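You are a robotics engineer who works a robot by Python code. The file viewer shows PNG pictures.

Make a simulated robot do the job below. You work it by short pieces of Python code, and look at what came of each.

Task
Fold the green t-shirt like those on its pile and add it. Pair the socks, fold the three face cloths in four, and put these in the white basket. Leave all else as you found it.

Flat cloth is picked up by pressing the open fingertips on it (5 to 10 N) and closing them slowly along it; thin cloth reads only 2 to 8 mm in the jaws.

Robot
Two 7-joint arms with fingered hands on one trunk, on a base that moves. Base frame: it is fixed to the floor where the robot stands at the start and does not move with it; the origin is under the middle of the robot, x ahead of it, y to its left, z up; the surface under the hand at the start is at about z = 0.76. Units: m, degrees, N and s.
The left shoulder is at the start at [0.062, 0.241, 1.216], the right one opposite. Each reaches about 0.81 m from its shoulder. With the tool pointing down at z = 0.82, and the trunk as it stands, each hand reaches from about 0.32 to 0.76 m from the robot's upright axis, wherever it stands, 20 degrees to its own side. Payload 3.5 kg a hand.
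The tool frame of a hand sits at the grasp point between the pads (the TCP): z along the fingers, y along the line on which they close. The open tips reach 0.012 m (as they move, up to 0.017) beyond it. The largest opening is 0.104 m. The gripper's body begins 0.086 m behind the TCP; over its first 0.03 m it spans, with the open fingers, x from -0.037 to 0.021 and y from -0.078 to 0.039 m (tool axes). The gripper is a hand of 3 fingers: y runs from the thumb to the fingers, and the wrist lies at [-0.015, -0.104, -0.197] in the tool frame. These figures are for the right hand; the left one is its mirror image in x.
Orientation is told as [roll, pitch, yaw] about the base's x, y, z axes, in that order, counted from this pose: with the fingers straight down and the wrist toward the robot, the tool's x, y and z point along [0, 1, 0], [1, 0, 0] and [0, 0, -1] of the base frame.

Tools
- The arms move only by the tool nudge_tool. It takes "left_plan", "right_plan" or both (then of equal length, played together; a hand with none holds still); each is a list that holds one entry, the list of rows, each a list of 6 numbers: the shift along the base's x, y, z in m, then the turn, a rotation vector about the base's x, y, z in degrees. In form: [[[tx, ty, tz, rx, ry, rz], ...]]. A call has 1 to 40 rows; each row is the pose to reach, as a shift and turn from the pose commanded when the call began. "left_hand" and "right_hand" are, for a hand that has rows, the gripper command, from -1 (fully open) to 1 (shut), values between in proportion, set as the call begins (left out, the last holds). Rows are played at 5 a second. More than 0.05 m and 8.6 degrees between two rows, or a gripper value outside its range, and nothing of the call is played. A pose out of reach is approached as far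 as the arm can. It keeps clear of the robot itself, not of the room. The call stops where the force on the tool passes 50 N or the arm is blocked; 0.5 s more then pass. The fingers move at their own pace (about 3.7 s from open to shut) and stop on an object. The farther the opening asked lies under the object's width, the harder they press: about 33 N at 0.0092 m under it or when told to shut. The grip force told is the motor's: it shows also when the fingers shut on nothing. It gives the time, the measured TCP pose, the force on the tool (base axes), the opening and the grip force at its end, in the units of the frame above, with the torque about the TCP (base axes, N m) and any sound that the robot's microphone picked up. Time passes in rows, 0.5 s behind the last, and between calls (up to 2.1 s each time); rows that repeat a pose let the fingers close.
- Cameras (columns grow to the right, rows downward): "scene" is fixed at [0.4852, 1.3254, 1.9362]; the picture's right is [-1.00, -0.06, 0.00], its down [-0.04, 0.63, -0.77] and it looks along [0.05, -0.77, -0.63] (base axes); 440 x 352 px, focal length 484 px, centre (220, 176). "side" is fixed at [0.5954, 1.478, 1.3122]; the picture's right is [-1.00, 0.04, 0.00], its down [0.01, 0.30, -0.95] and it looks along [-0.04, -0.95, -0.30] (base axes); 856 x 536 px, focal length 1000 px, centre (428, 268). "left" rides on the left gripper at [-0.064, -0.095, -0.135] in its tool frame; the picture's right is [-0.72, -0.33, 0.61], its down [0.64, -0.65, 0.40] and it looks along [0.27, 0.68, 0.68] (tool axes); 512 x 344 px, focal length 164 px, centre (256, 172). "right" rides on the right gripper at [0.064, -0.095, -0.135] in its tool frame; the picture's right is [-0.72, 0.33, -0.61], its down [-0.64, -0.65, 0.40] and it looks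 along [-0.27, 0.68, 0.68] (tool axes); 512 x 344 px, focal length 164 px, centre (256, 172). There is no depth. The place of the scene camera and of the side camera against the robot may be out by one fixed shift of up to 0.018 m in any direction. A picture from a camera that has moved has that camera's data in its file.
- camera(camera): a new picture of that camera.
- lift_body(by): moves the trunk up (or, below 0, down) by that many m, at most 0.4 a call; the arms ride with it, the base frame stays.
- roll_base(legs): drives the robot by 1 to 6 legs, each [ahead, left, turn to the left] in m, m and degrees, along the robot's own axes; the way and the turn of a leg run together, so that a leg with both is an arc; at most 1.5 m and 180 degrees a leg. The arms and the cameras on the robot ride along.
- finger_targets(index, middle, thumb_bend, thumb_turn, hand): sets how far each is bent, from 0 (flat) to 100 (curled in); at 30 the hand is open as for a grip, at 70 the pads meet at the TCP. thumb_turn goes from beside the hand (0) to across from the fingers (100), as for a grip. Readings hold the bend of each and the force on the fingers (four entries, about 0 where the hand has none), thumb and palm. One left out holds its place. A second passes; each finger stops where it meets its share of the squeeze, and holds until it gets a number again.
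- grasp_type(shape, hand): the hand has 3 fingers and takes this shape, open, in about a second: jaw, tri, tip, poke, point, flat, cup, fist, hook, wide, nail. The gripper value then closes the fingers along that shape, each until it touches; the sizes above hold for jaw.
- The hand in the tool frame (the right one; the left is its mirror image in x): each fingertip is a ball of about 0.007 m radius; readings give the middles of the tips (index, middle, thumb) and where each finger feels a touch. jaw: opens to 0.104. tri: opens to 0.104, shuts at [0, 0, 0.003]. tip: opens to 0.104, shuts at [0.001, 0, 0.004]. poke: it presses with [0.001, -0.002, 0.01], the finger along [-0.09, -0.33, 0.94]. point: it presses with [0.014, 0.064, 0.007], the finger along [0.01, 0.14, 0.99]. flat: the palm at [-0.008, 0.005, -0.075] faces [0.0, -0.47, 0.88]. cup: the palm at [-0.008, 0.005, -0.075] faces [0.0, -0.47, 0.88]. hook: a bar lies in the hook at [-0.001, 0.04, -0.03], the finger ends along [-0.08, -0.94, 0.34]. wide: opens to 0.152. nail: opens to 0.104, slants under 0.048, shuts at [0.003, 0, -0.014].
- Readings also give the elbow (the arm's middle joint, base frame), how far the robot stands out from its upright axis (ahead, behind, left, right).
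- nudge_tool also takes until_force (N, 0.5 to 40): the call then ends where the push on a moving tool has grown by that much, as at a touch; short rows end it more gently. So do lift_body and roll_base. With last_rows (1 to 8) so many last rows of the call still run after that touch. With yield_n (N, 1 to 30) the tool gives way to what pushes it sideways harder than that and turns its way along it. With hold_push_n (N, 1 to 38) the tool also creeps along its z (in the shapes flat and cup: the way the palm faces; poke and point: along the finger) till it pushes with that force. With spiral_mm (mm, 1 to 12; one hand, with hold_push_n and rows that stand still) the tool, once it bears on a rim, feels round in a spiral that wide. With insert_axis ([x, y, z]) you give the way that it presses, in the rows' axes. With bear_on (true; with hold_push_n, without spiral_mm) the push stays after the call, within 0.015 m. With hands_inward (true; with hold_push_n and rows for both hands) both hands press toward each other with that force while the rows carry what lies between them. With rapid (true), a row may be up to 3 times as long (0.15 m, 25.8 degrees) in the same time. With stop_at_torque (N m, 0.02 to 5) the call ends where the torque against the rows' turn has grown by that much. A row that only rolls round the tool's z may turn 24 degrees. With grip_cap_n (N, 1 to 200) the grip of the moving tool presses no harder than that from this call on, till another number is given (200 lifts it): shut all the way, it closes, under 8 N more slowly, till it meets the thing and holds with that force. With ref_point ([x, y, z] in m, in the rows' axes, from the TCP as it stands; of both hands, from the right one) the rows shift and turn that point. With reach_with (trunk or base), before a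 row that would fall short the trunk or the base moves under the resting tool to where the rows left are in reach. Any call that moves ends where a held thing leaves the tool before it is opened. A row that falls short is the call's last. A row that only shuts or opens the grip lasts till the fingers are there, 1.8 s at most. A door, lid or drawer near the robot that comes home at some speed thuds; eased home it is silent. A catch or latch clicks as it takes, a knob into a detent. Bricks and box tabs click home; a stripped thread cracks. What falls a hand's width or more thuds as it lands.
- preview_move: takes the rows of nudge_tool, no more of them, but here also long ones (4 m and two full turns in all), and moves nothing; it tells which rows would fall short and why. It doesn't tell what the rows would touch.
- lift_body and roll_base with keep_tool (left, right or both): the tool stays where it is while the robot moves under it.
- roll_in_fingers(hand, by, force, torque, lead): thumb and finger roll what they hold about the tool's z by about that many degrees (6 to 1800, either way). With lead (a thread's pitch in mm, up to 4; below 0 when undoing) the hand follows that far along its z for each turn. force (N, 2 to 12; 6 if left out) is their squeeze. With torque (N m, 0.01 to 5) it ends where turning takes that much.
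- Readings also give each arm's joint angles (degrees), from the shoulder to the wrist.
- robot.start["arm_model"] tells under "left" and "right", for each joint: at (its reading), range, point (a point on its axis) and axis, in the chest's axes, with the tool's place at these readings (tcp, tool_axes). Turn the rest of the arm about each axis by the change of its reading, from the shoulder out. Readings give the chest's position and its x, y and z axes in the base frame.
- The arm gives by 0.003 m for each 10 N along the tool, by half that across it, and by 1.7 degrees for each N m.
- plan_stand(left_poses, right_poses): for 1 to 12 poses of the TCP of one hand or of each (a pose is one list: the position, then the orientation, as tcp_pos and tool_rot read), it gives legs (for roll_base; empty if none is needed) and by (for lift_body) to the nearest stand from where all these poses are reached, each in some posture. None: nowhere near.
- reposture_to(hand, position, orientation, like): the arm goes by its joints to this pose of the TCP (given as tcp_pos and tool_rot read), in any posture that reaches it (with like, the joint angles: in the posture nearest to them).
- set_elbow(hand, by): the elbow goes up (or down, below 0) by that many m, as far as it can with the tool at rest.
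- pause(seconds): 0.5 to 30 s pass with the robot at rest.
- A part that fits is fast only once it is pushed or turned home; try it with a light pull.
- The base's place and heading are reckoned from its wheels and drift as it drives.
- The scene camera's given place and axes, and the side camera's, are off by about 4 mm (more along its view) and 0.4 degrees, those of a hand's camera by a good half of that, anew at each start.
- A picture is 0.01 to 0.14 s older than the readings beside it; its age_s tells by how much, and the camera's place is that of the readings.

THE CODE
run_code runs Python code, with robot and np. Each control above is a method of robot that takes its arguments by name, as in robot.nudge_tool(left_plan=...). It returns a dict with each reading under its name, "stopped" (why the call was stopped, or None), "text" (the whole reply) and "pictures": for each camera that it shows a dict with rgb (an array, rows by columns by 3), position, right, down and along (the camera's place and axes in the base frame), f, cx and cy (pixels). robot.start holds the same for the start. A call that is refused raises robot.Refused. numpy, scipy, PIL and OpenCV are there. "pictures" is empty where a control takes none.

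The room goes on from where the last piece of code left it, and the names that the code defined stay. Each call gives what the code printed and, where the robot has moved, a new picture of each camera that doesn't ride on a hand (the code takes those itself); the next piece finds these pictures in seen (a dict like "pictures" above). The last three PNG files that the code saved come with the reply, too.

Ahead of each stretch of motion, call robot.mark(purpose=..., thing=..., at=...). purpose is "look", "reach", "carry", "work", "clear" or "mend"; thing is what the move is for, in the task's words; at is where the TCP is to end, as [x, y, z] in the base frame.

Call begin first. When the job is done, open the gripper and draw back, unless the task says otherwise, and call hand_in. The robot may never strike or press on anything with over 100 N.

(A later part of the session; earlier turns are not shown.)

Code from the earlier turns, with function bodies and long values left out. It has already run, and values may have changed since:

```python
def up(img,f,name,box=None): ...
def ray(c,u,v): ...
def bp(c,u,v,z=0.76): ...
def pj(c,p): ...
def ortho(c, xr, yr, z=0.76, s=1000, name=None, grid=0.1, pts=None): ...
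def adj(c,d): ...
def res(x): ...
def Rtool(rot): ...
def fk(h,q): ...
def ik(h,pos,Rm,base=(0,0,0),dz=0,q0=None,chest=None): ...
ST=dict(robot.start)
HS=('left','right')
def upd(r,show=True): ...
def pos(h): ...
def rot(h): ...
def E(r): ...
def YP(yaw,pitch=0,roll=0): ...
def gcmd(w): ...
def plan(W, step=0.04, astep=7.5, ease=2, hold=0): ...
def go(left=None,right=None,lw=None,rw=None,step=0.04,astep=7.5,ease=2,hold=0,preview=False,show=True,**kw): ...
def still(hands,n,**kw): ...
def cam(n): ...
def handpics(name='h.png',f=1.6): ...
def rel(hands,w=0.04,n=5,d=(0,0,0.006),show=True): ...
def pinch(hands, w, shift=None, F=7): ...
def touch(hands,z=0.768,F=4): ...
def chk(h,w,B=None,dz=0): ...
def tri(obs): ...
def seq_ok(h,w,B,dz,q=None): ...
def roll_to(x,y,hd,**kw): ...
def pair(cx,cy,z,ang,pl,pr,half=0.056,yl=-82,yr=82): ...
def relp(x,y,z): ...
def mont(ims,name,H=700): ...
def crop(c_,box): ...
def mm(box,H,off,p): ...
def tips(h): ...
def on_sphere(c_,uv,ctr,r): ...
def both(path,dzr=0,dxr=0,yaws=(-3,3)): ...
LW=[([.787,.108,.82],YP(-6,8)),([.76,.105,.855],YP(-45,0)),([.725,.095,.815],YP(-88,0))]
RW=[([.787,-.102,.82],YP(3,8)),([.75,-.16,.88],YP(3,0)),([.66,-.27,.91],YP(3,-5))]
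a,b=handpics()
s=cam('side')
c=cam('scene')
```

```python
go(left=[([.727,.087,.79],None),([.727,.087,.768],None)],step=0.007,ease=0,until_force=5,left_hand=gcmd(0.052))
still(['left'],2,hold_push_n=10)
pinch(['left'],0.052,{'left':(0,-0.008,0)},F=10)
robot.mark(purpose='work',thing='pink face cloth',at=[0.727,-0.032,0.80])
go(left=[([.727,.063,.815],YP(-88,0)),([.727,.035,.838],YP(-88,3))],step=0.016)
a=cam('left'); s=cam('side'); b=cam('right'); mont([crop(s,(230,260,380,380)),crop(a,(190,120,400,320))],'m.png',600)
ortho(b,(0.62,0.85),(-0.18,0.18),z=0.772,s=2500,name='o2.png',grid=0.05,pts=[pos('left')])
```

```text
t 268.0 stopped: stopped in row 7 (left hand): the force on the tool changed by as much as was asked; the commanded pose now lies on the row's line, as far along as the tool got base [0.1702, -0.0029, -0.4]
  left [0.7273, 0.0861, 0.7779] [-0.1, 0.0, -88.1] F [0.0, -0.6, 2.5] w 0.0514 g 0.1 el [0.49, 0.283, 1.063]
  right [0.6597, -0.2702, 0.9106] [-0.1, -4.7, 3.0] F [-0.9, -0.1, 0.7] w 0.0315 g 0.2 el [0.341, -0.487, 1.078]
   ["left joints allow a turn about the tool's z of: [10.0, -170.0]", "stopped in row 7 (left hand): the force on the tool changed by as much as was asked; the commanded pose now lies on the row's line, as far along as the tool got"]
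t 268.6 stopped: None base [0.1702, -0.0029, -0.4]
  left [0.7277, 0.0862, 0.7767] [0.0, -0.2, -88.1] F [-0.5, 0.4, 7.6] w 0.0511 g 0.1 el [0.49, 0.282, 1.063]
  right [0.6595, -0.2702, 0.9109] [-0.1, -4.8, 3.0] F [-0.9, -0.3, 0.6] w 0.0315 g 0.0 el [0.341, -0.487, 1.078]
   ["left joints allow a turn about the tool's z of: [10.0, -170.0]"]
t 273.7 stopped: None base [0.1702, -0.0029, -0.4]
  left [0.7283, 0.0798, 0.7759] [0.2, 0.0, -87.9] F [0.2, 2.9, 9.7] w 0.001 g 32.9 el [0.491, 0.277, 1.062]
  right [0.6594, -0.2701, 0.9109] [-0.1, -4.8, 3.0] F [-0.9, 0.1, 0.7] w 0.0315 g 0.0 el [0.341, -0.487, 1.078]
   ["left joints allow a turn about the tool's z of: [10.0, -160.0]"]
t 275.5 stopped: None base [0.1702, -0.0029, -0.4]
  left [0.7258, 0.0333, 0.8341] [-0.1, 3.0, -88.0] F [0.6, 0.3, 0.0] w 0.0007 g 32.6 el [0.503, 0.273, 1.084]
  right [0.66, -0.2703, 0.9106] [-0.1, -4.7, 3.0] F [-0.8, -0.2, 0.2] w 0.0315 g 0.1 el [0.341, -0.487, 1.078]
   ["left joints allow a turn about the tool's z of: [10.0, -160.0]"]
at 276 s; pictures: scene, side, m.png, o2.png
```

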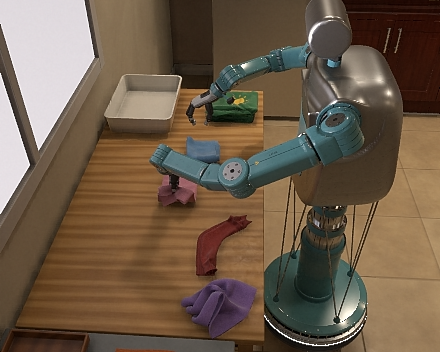

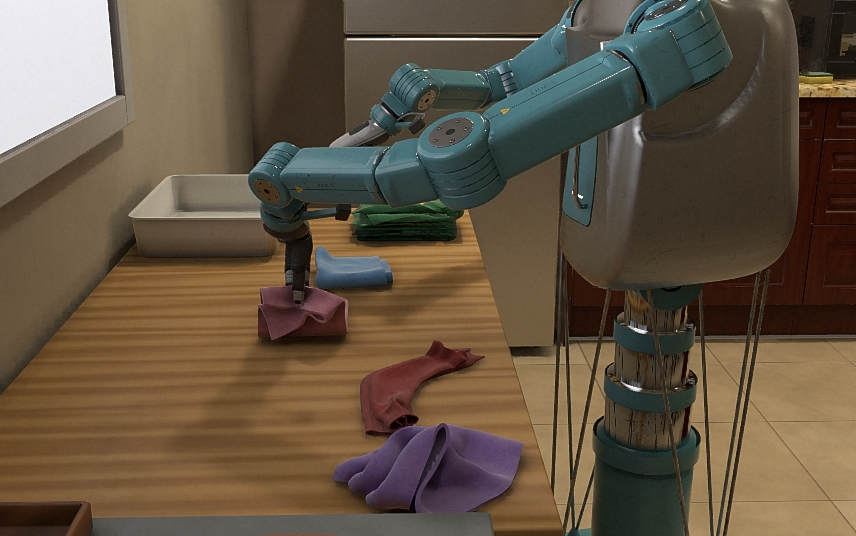

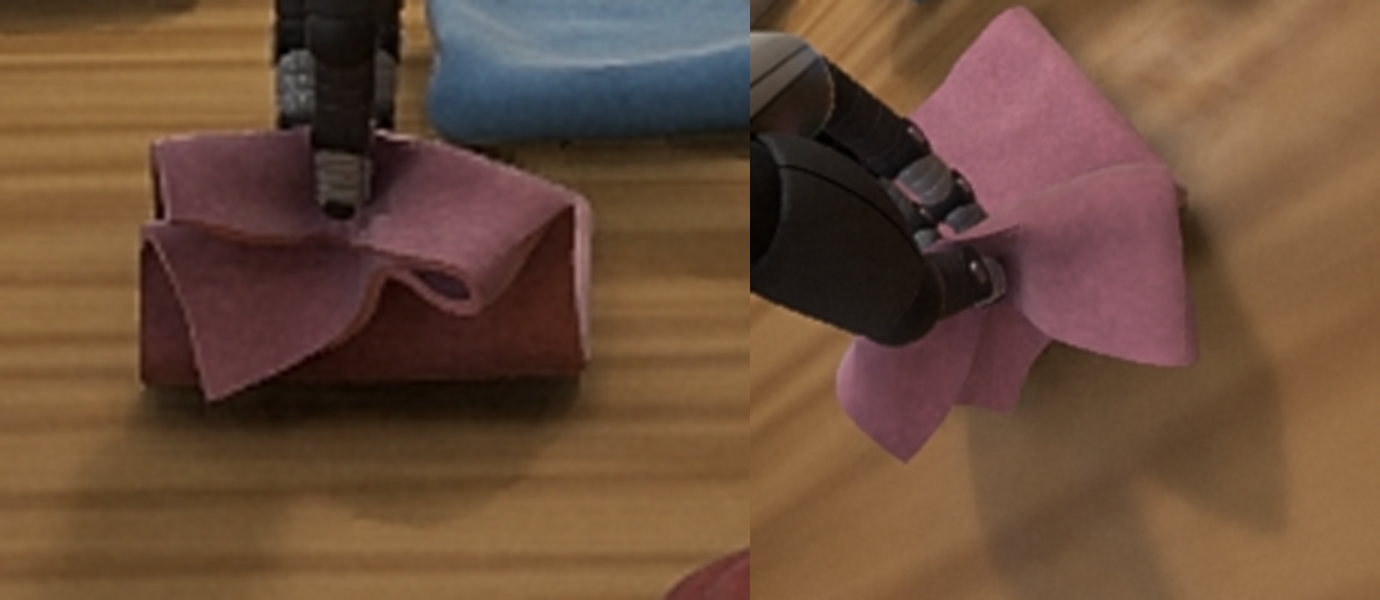

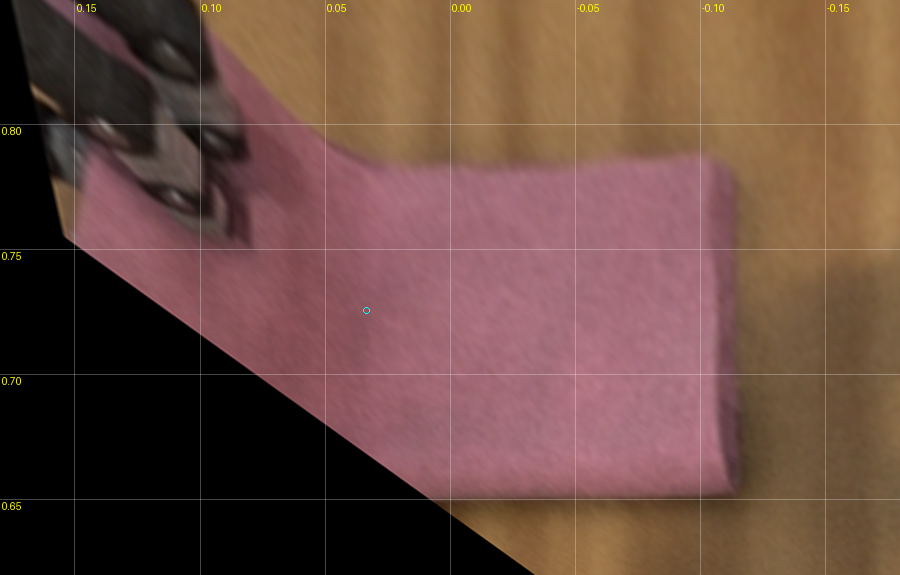

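```python
import inspect
print(pos('left'), pos('right'))
a,b=handpics()
sc=cam('scene'); sd=cam('side')
ortho(sc,(0.40,1.10),(-0.78,0.62),z=0.765,s=900,name='o.png')
```

```text
[0.7258 0.0333 0.8341] [ 0.66   -0.2703  0.9106]
at 276 s; pictures: h.png, o.png
```

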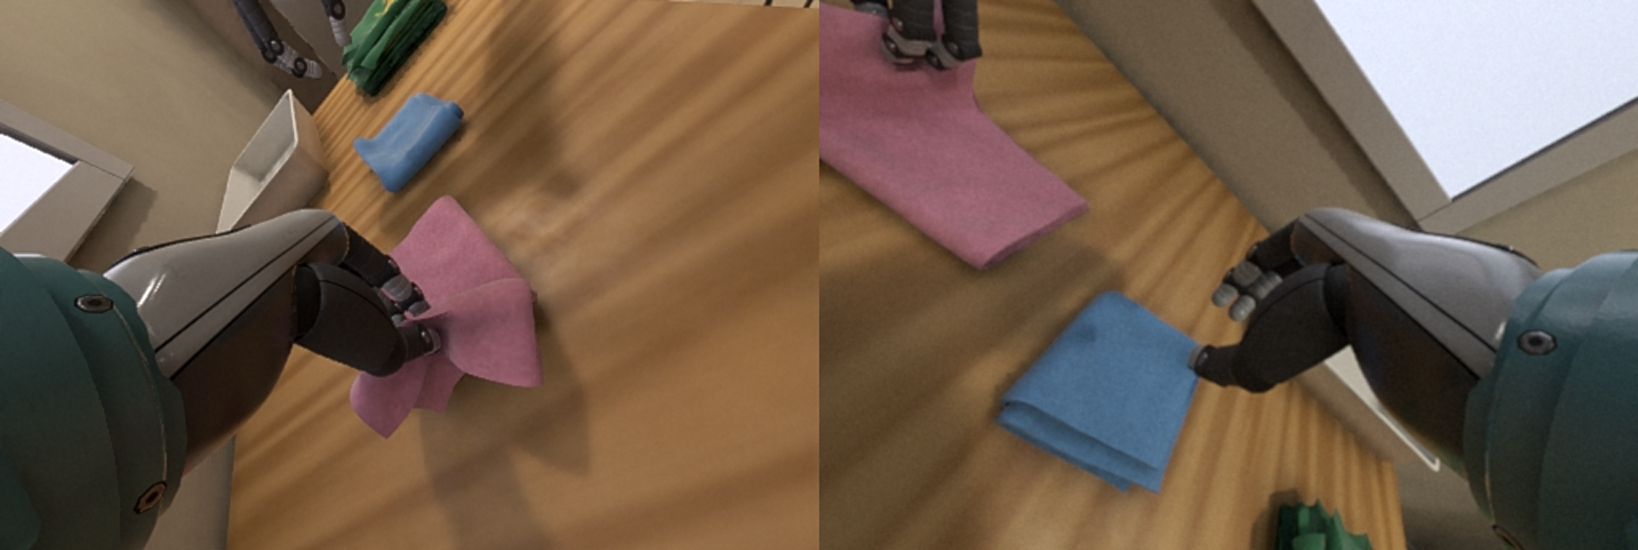

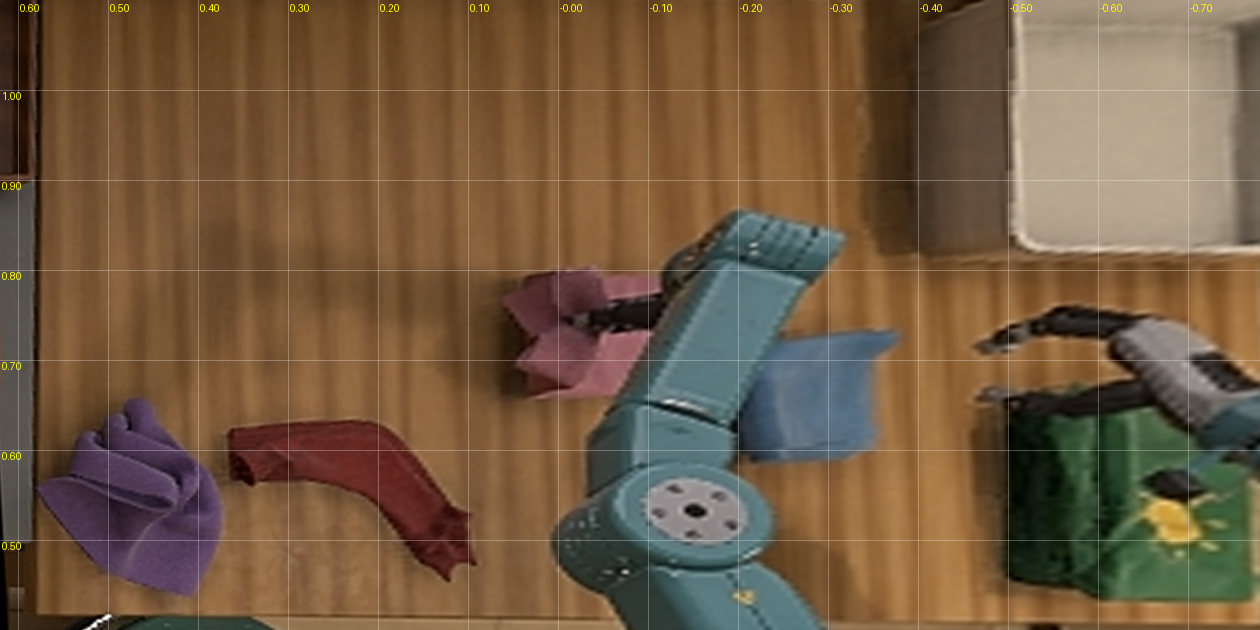

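```python
w=[((0.726,0.0,0.832),YP(-88,8)),((0.725,-0.028,0.815),YP(-88,15)),((0.724,-0.039,0.802),YP(-88,20))]
go(left=w,step=0.012,astep=4,preview=True)
print(ST['robot x, y, heading'])
up(sd['rgb'],1.8,'s.png')
```

```text
9 rows left hand would fall short: row 8, 9 (row 8: the arm is stretched; short by 0.008 m and 2.0 degrees; the last pose is in reach with the trunk moved by -0.1 m; with reach_with the robot looks for a place from which the rows are in reach)
left fingertips at the last pose, as now bent (base frame): [[0.719, -0.044, 0.796], [0.737, -0.042, 0.796], [0.725, -0.027, 0.802]]
[0.1702, -0.0029, -0.4]
at 276 s; pictures: scene, side, s.png
```

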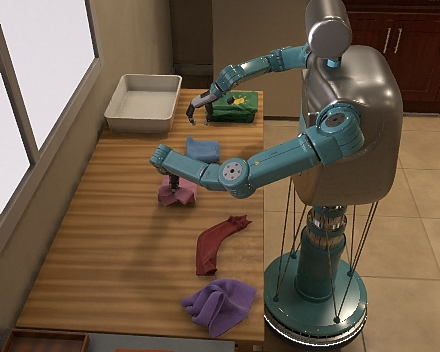

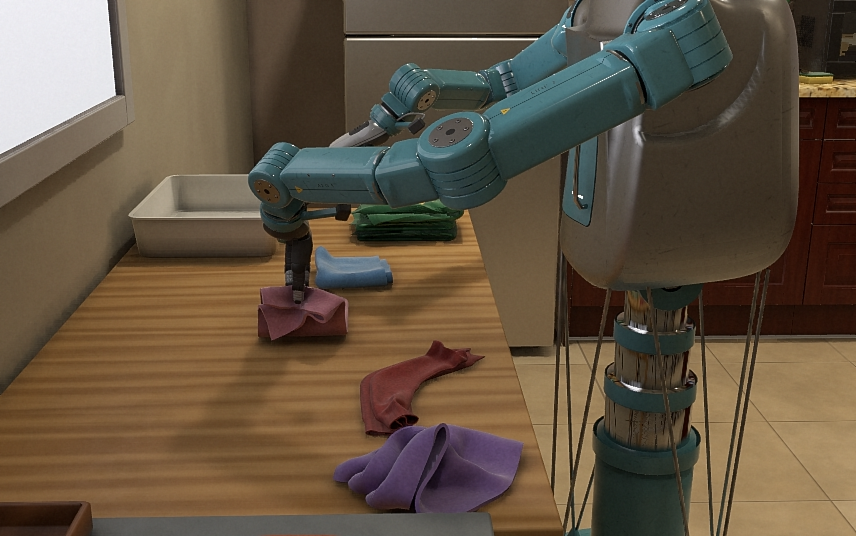

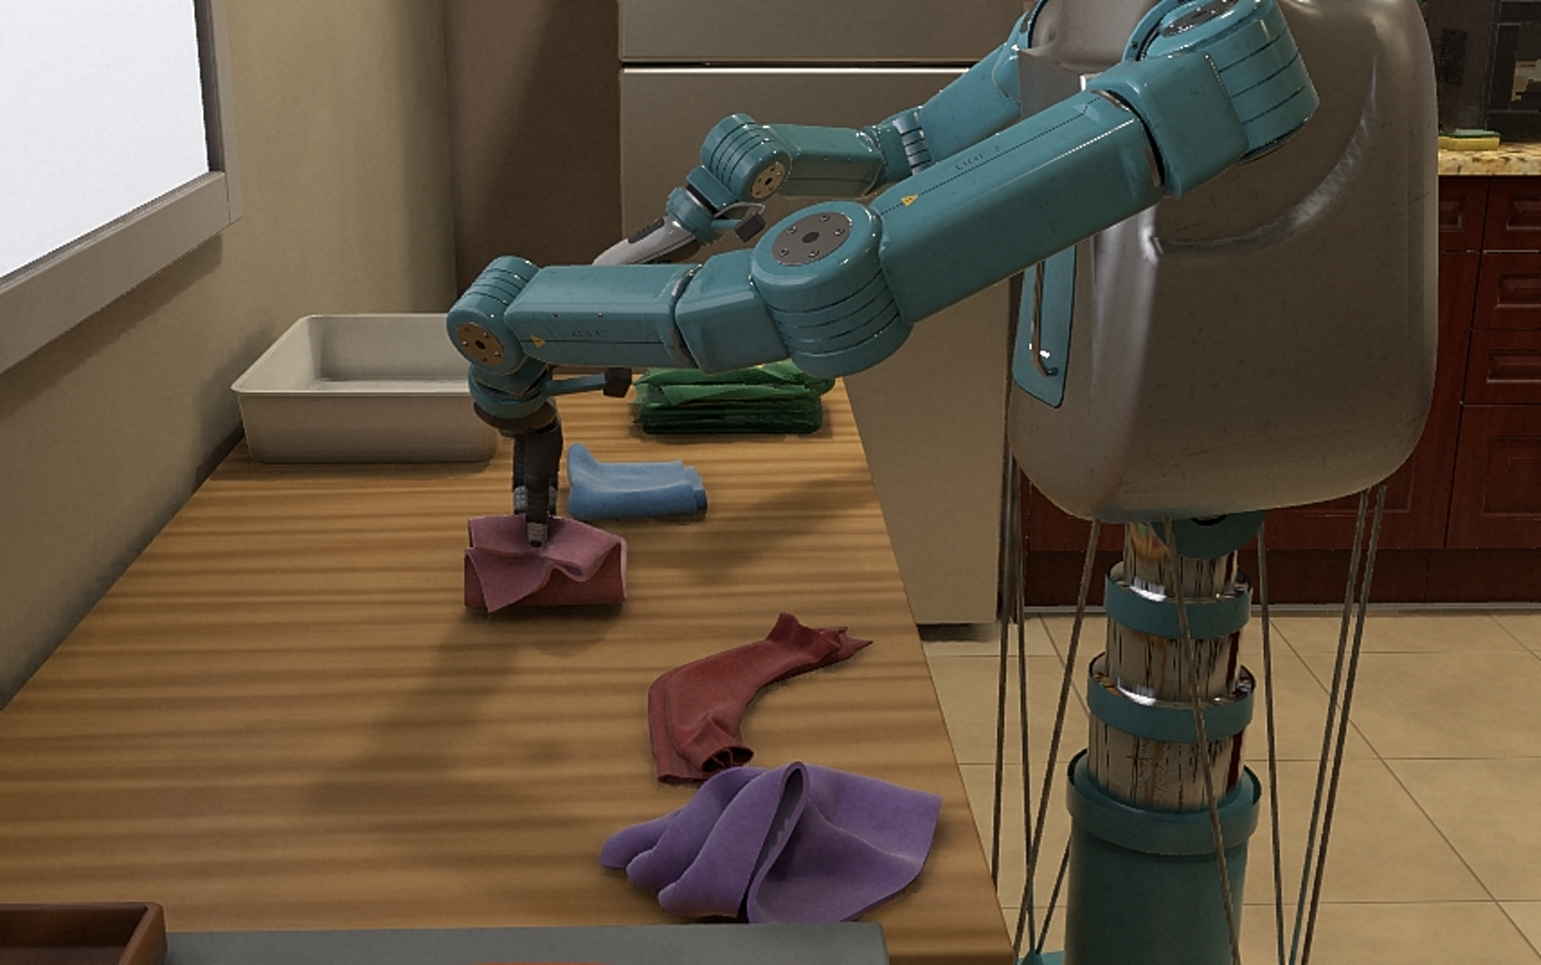

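```python
for p,rl in ((15,0),(18,3),(18,-3),(20,-5),(20,5)):
    w=[((0.726,0.0,0.832),YP(-88,8,rl/2)),((0.725,-0.028,0.815),YP(-88,13,rl)),((0.724,-0.039,0.802),YP(-88,p,rl)),((0.724,-0.054,0.812),YP(-88,13,rl)),((0.724,-0.059,0.828),YP(-88,6,rl)),((0.724,-0.085,0.85),YP(-88,0,rl))]
    print(p,rl); go(left=w,step=0.012,astep=4,preview=True)
```

```text
15 0
15 rows left hand would fall short: row 8, 9 (row 8: the arm is stretched; short by 0.008 m and 1.0 degrees; another posture of the arm reaches the last pose; with reach_with the robot looks for a place from which the rows are in reach)
left fingertips at the last pose, as now bent (base frame): [[0.719, -0.091, 0.846], [0.737, -0.09, 0.845], [0.725, -0.073, 0.846]]
18 3
15 rows every row is in reach
left fingertips at the last pose, as now bent (base frame): [[0.72, -0.091, 0.846], [0.738, -0.09, 0.846], [0.725, -0.073, 0.846]]
18 -3
15 rows left hand would fall short: row 7, 8, 9, 10, 11 (row 7: the arm is stretched; short by 0.012 m and 3.0 degrees; another posture of the arm reaches the last pose; with reach_with the robot looks for a place from which the rows are in reach)
left fingertips at the last pose, as now bent (base frame): [[0.719, -0.091, 0.847], [0.737, -0.09, 0.845], [0.725, -0.073, 0.846]]
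20 -5
16 rows left hand would fall short: row 6, 7, 8, 9, 10, 11, 12, 13, 14, 15, 16 (row 6: the arm is stretched; short by 0.005 m and 1.0 degrees; the last pose is in reach with the trunk moved by -0.1 m; with reach_with the robot looks for a place from which the rows are in reach)
left fingertips at the last pose, as now bent (base frame): [[0.719, -0.091, 0.847], [0.737, -0.09, 0.844], [0.725, -0.073, 0.846]]
20 5
16 rows every row is in reach
left fingertips at the last pose, as now bent (base frame): [[0.72, -0.091, 0.846], [0.738, -0.09, 0.847], [0.725, -0.073, 0.847]]
at 276 s; pictures: scene, side
```

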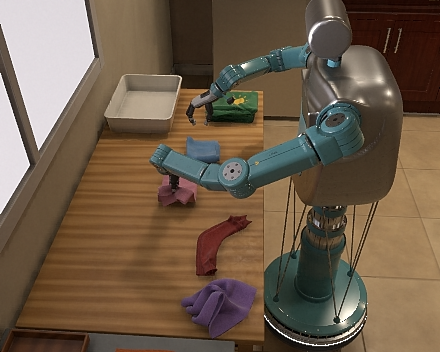

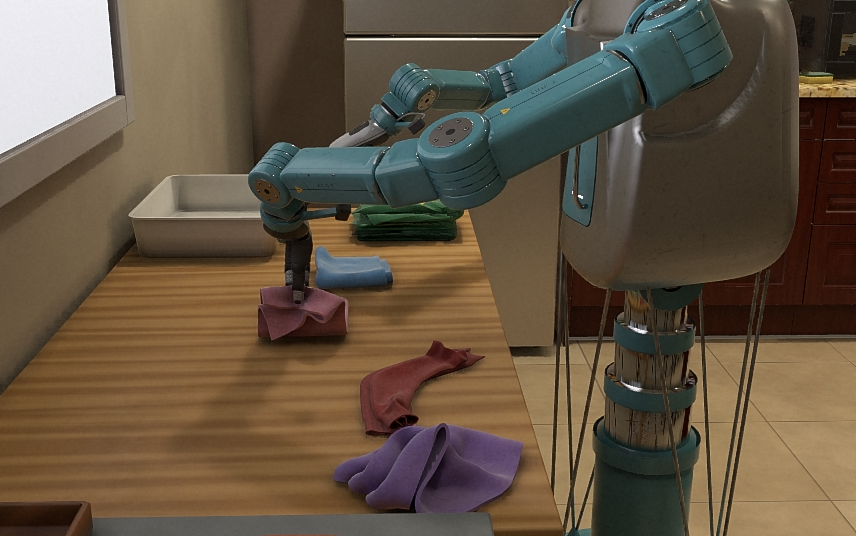

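```python
robot.mark(purpose='work',thing='pink face cloth',at=[0.724,-0.039,0.802])
w=[((0.726,0.0,0.832),YP(-88,8,2.5)),((0.725,-0.028,0.815),YP(-88,14,5)),((0.724,-0.039,0.802),YP(-88,20,5))]
go(left=w,step=0.012,astep=4)
a,b=handpics()
sd=cam('side'); up(sd['rgb'][200:400,200:480],4,'s.png')
ortho(b,(0.55,0.90),(-0.36,0.14),z=0.77,s=2000,name='o.png',grid=0.05)
```

```text
t 278.2 stopped: None base [0.1702, -0.0029, -0.4]
  left [0.7246, -0.0382, 0.8015] [5.0, 19.9, -88.1] F [1.0, 0.3, 0.8] w 0.0 g 33.2 el [0.497, 0.135, 1.11]
  right [0.6599, -0.2701, 0.9105] [-0.1, -4.7, 3.0] F [-0.7, -0.1, 0.1] w 0.0315 g 0.1 el [0.341, -0.487, 1.078]
   ["left joints allow a turn about the tool's z of: [0.0, -100.0]"]
at 278 s; pictures: scene, side, h.png, s.png, o.png
```

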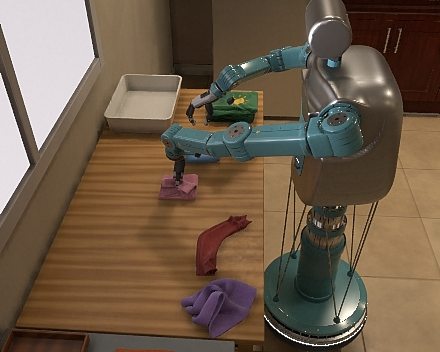

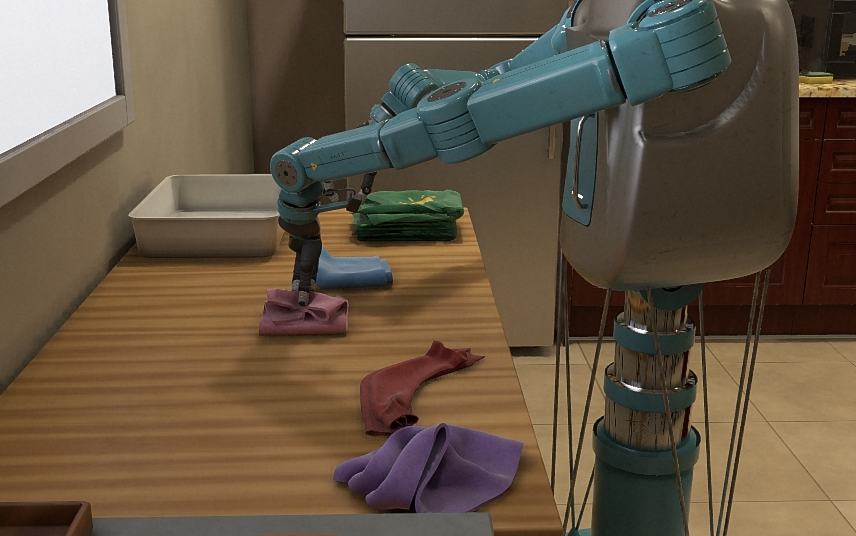

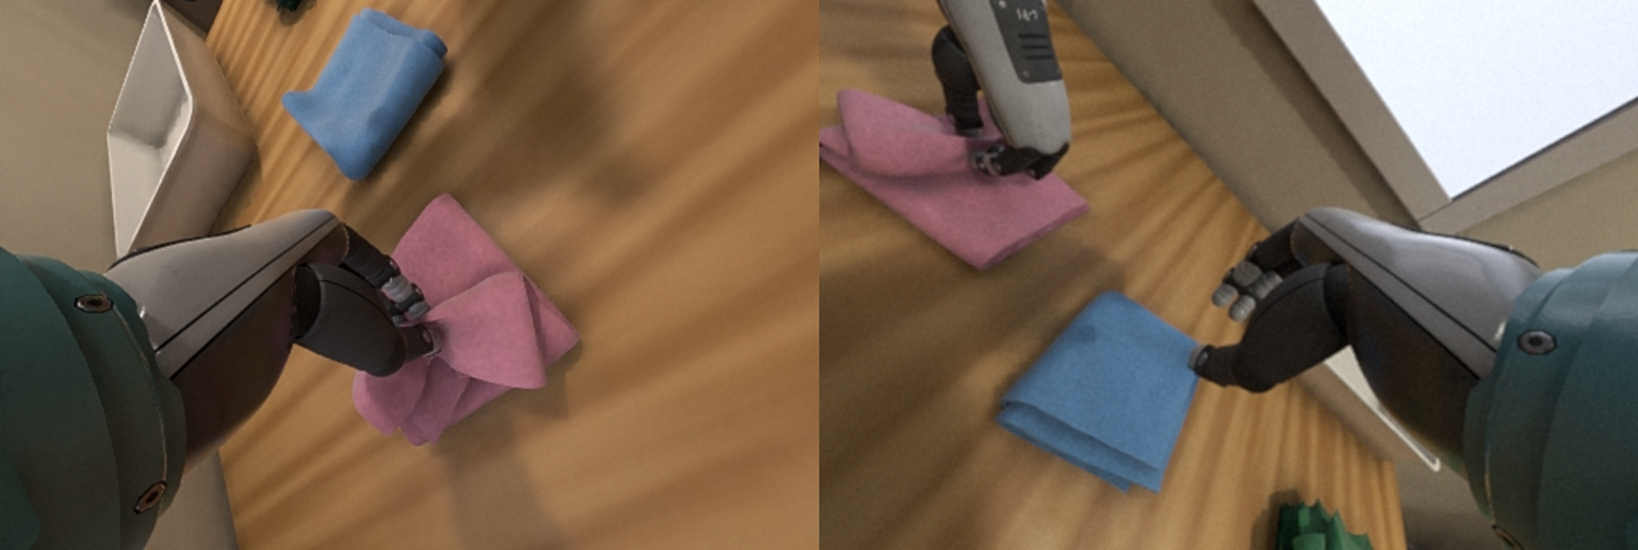

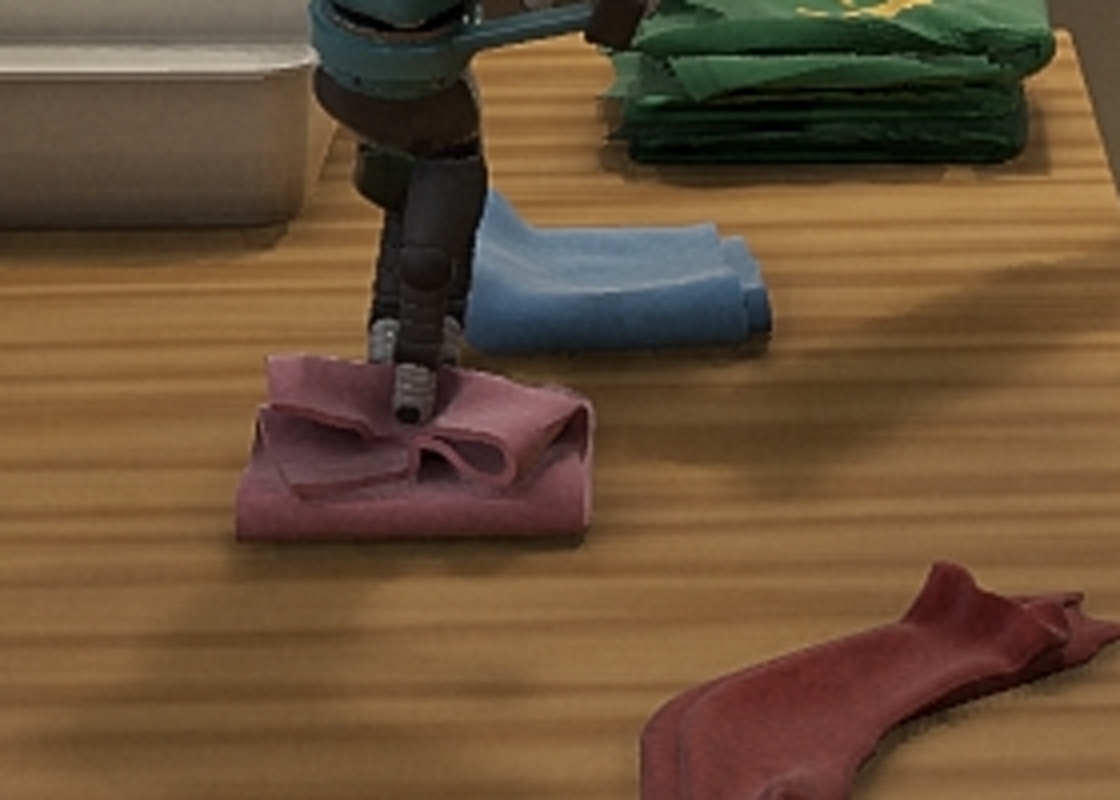

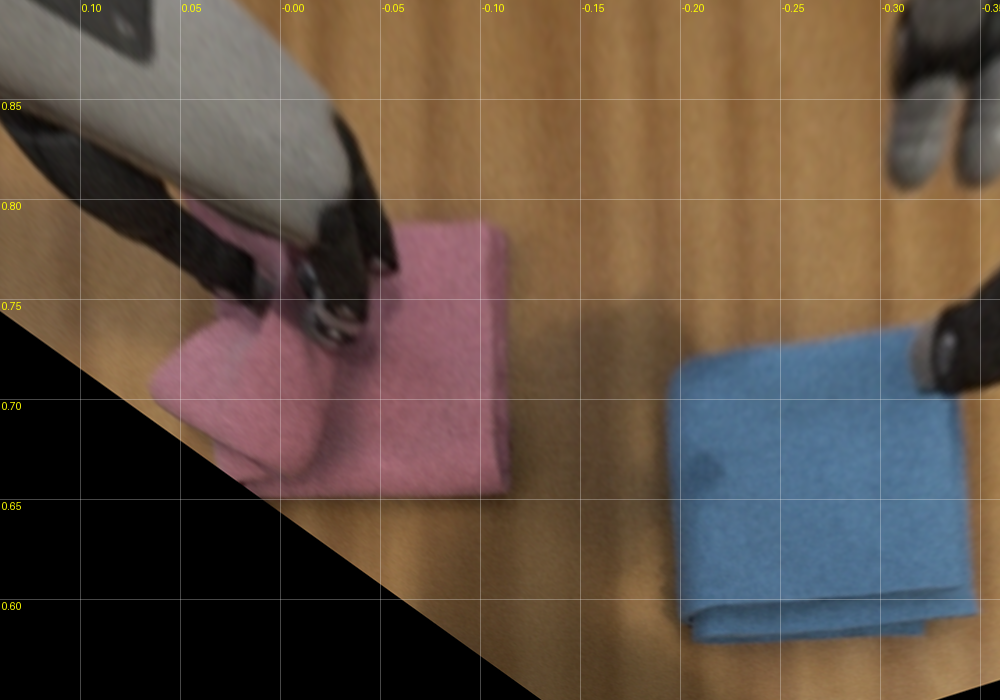

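```python
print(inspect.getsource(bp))
print(bp(sd,(200+238/4,200+539/4),0.763),bp(sd,(200+586/4,200+543/4),0.763))
print(bp(sd,(200+468/4,200+345/4),0.763),bp(sd,(200+745/4,200+341/4),0.763))
ortho(a,(0.55,0.90),(-0.36,0.14),z=0.772,s=2000,name='o.png',grid=0.05)
```

```text
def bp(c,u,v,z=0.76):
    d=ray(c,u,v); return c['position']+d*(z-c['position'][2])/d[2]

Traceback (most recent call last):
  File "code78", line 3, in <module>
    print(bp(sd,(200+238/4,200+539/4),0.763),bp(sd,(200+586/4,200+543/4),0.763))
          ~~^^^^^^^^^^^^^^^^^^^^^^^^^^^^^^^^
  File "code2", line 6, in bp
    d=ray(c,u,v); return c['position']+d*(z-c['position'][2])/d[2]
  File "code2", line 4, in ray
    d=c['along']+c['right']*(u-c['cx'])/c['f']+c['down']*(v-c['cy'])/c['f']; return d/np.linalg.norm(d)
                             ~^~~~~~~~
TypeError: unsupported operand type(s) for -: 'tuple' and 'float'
at 278 s; pictures: none, as the robot has not moved
```

```python
print(bp(sd,200+238/4,200+539/4,0.763),bp(sd,200+586/4,200+543/4,0.763))
print(bp(sd,200+468/4,200+345/4,0.763),bp(sd,200+745/4,200+341/4,0.763))
ortho(a,(0.55,0.90),(-0.36,0.14),z=0.772,s=2000,name='o.png',grid=0.05)
```

```text
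[0.79255281 0.01552699 0.763     ] [0.6582822  0.02551501 0.763     ]
[ 0.71848964 -0.21999761  0.763     ] [ 0.59592495 -0.22049506  0.763     ]
at 278 s; pictures: o.png
```

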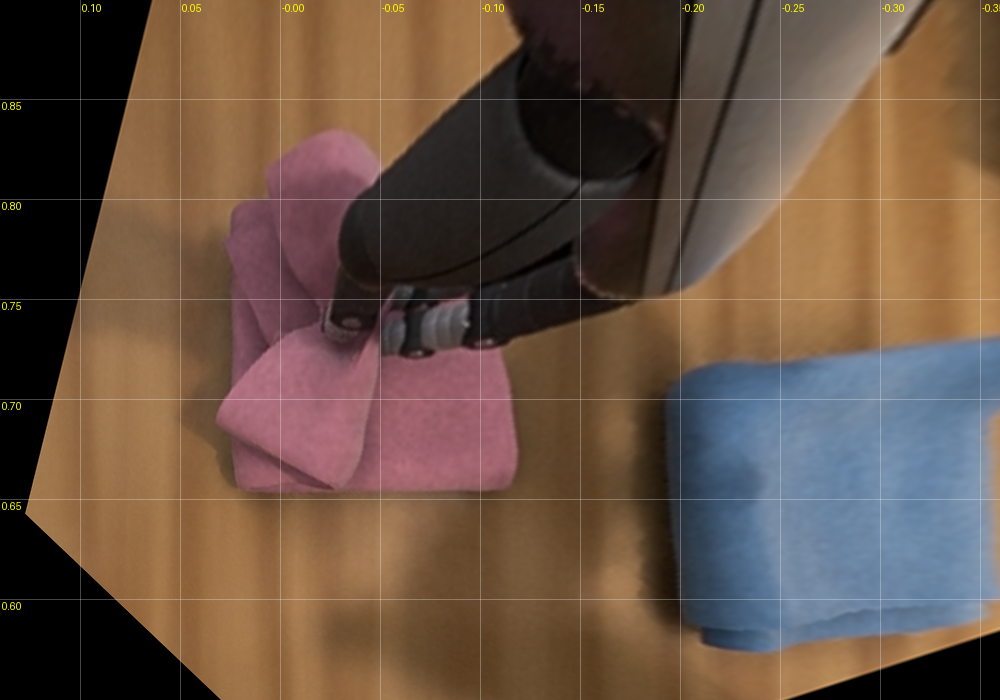

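```python
robot.mark(purpose='clear',thing='pink face cloth',at=[0.724,-0.059,0.828])
go(left=[((0.724,-0.054,0.812),YP(-88,15,5)),((0.724,-0.059,0.828),YP(-88,8,5))],lw=0.045,step=0.006,astep=3,ease=0)
a,b=handpics()
sd=cam('side'); up(sd['rgb'][200:400,200:480],4,'s.png')
```

```text
t 279.9 stopped: None base [0.1702, -0.0029, -0.4]
  left [0.7239, -0.0591, 0.8276] [5.1, 8.4, -88.2] F [0.6, -0.4, -0.2] w 0.0462 g 0.1 el [0.509, 0.189, 1.102]
  right [0.6599, -0.2702, 0.9106] [-0.1, -4.7, 3.0] F [-0.5, -0.2, 0.3] w 0.0315 g 0.1 el [0.341, -0.487, 1.078]
   ["left joints allow a turn about the tool's z of: [10.0, -120.0]"]
at 280 s; pictures: scene, side, h.png, s.png
```

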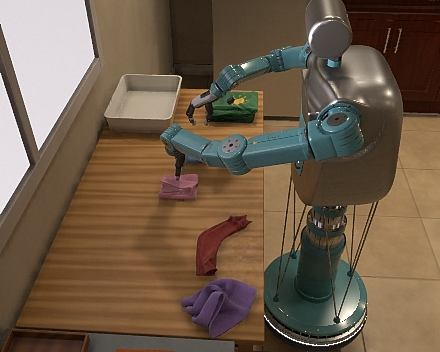

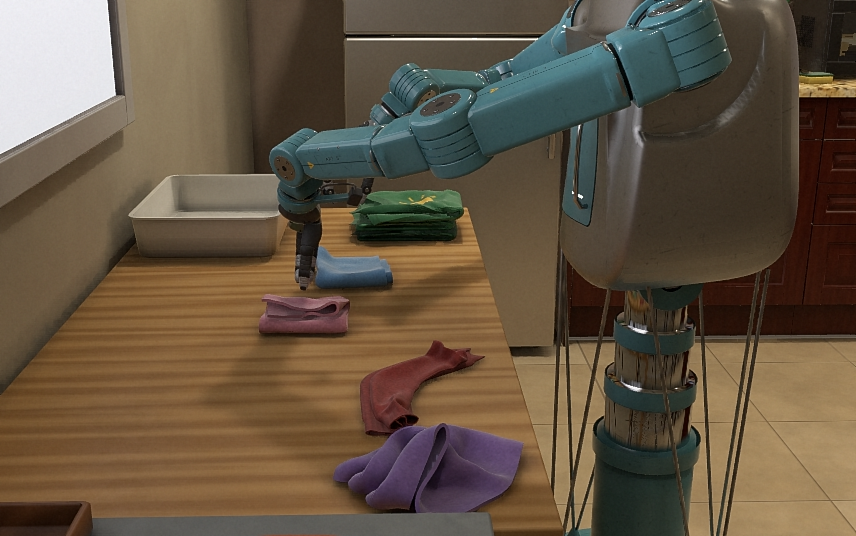

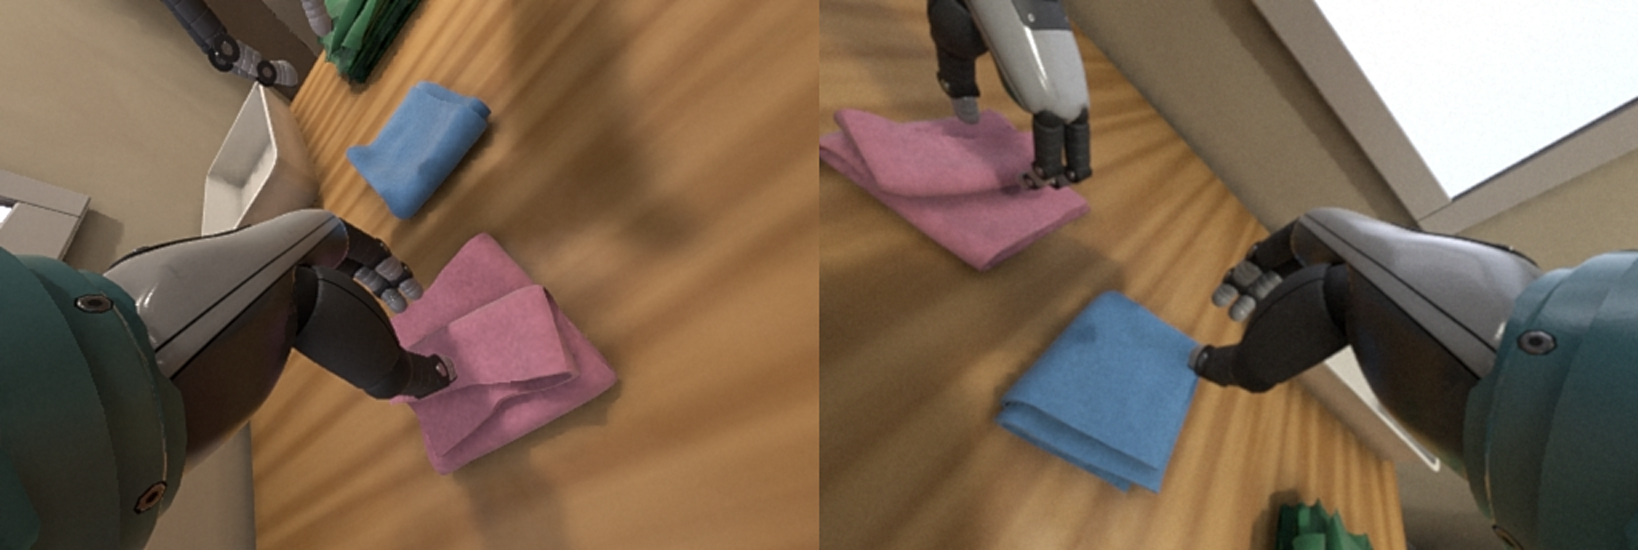

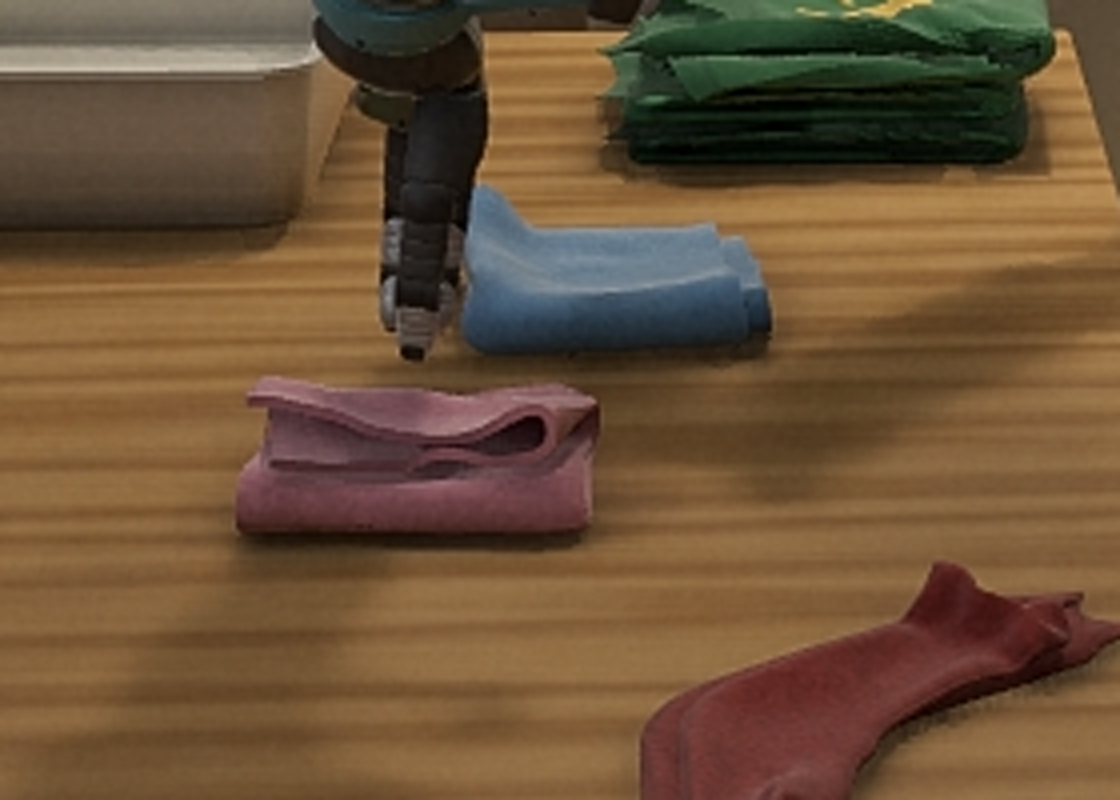

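```python
up(a['rgb'][130:310,220:400],6,'a.png')
up(b['rgb'][40:190,0:190],6,'b.png')
up(sd['rgb'][280:345,245:365],10,'s.png')
print(tips('left'))
```

```text
[[ 0.71925259 -0.08817671  0.81805869]
 [ 0.73591414 -0.08788886  0.82033899]
 [ 0.72355822 -0.02846532  0.82964193]]
at 280 s; pictures: a.png, b.png, s.png
```

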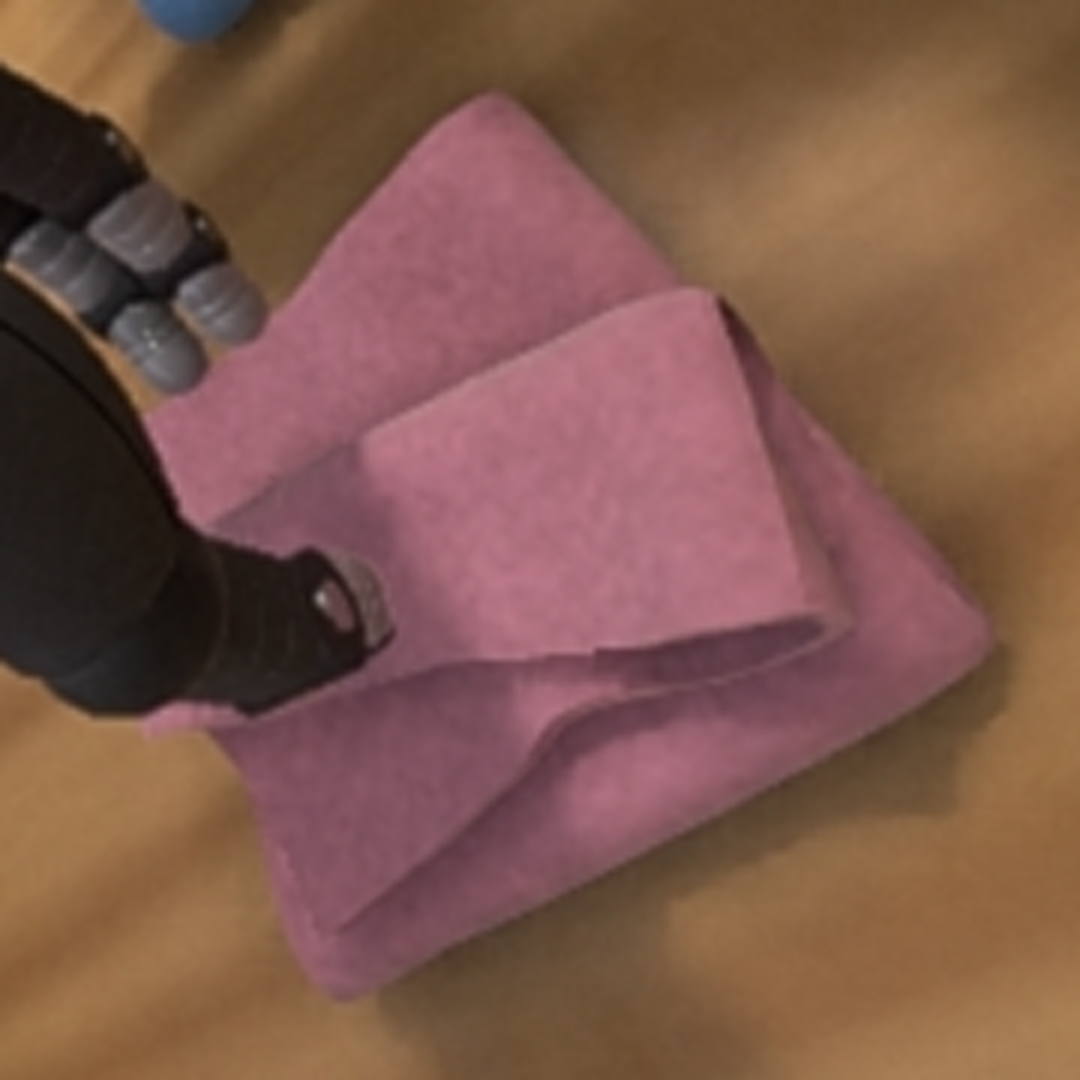

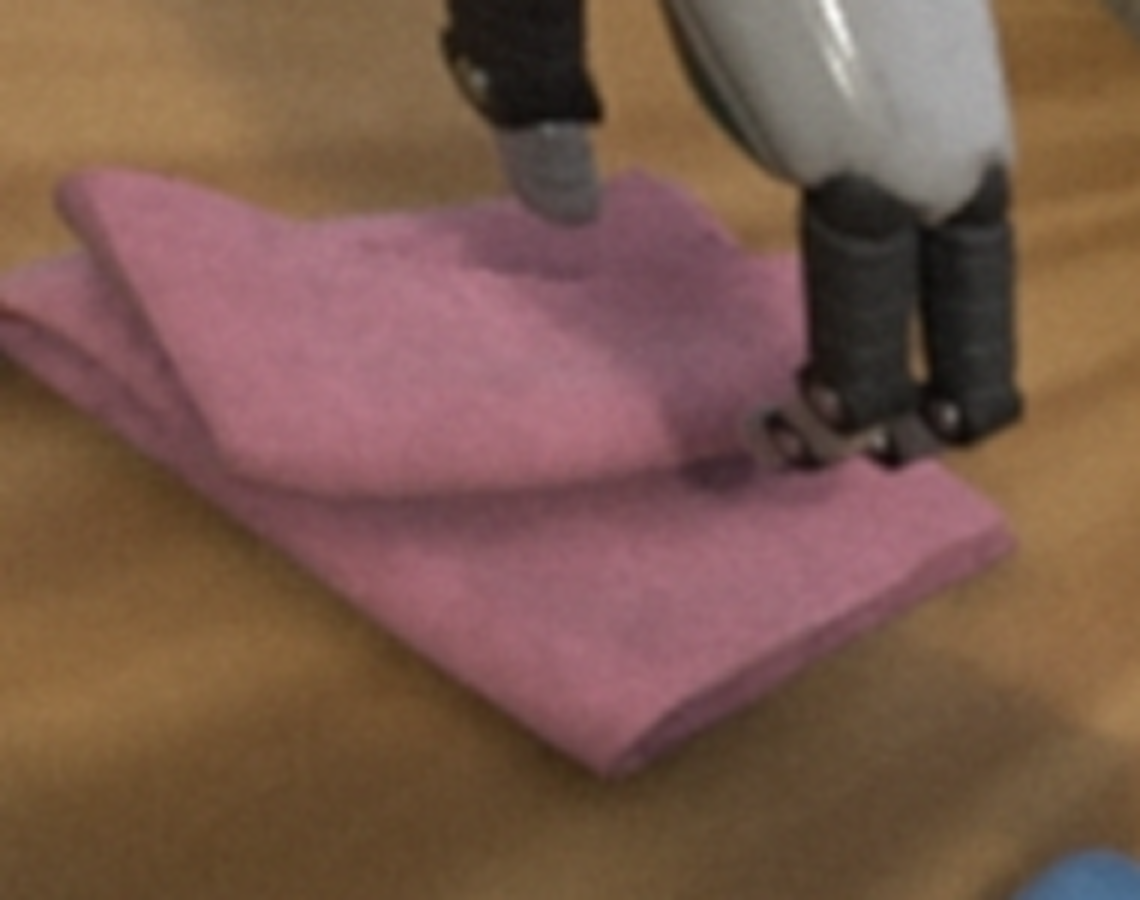

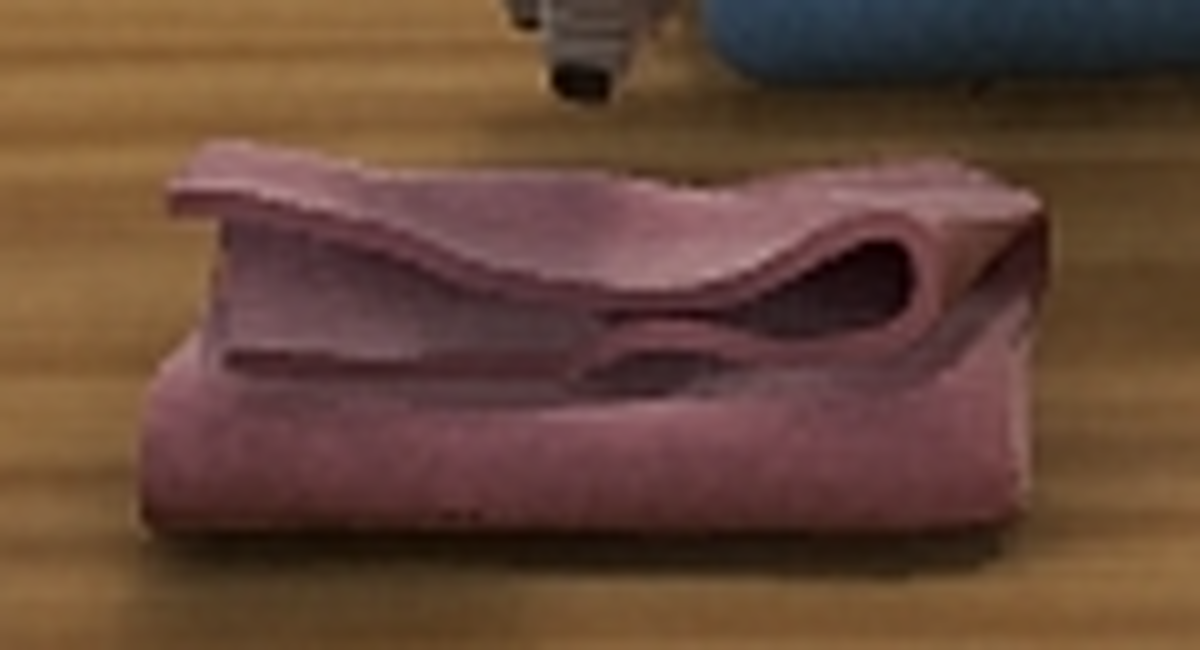

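```python
A=lambda u,v:(a,(220+u/6,130+v/6)); Bq=lambda u,v:(b,(u/6,40+v/6)); S=lambda u,v:(sd,(245+u/10,280+v/10))
print('L far corner',tri([A(335,932),S(225,362)]))
print('U far corner',tri([A(145,732),S(168,203),Bq(635,172)]))
print('arch top',tri([A(580,712),S(650,340)]))
print('arch left foot',tri([A(520,780),S(570,372)]))
print('loop',tri([A(845,620),S(935,270),Bq(65,190)]))
print('Z near',tri([A(715,295),S(1040,215),Bq(225,460)]))
print('spine near',tri([A(995,635),S(1025,460)]))
print('spine far',tri([A(335,995),S(145,450)]))
print('end near',tri([A(497,95),Bq(612,770)]))
```

```text
L far corner (array([0.7781, 0.0086, 0.7894]), [np.float64(1.9), np.float64(1.3)])
U far corner (array([ 0.7751, -0.0163,  0.8123]), [np.float64(16.6), np.float64(10.1), np.float64(18.3)])
arch top (array([ 0.7137, -0.0009,  0.7893]), [np.float64(1.6), np.float64(1.0)])
arch left foot (array([0.7281, 0.0031, 0.7866]), [np.float64(0.8), np.float64(0.6)])
loop (array([0.6678, 0.0086, 0.8044]), [np.float64(2.0), np.float64(1.6), np.float64(2.9)])
Z near (array([ 0.652 , -0.0404,  0.7954]), [np.float64(1.3), np.float64(2.4), np.float64(3.7)])
spine near (array([0.6559, 0.0173, 0.7759]), [np.float64(1.0), np.float64(0.5)])
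spine far (array([0.7906, 0.0172, 0.7788]), [np.float64(1.1), np.float64(0.8)])
end near (array([ 0.6559, -0.114 ,  0.7715]), [np.float64(0.7), np.float64(0.9)])
at 280 s; pictures: none, as the robot has not moved
```

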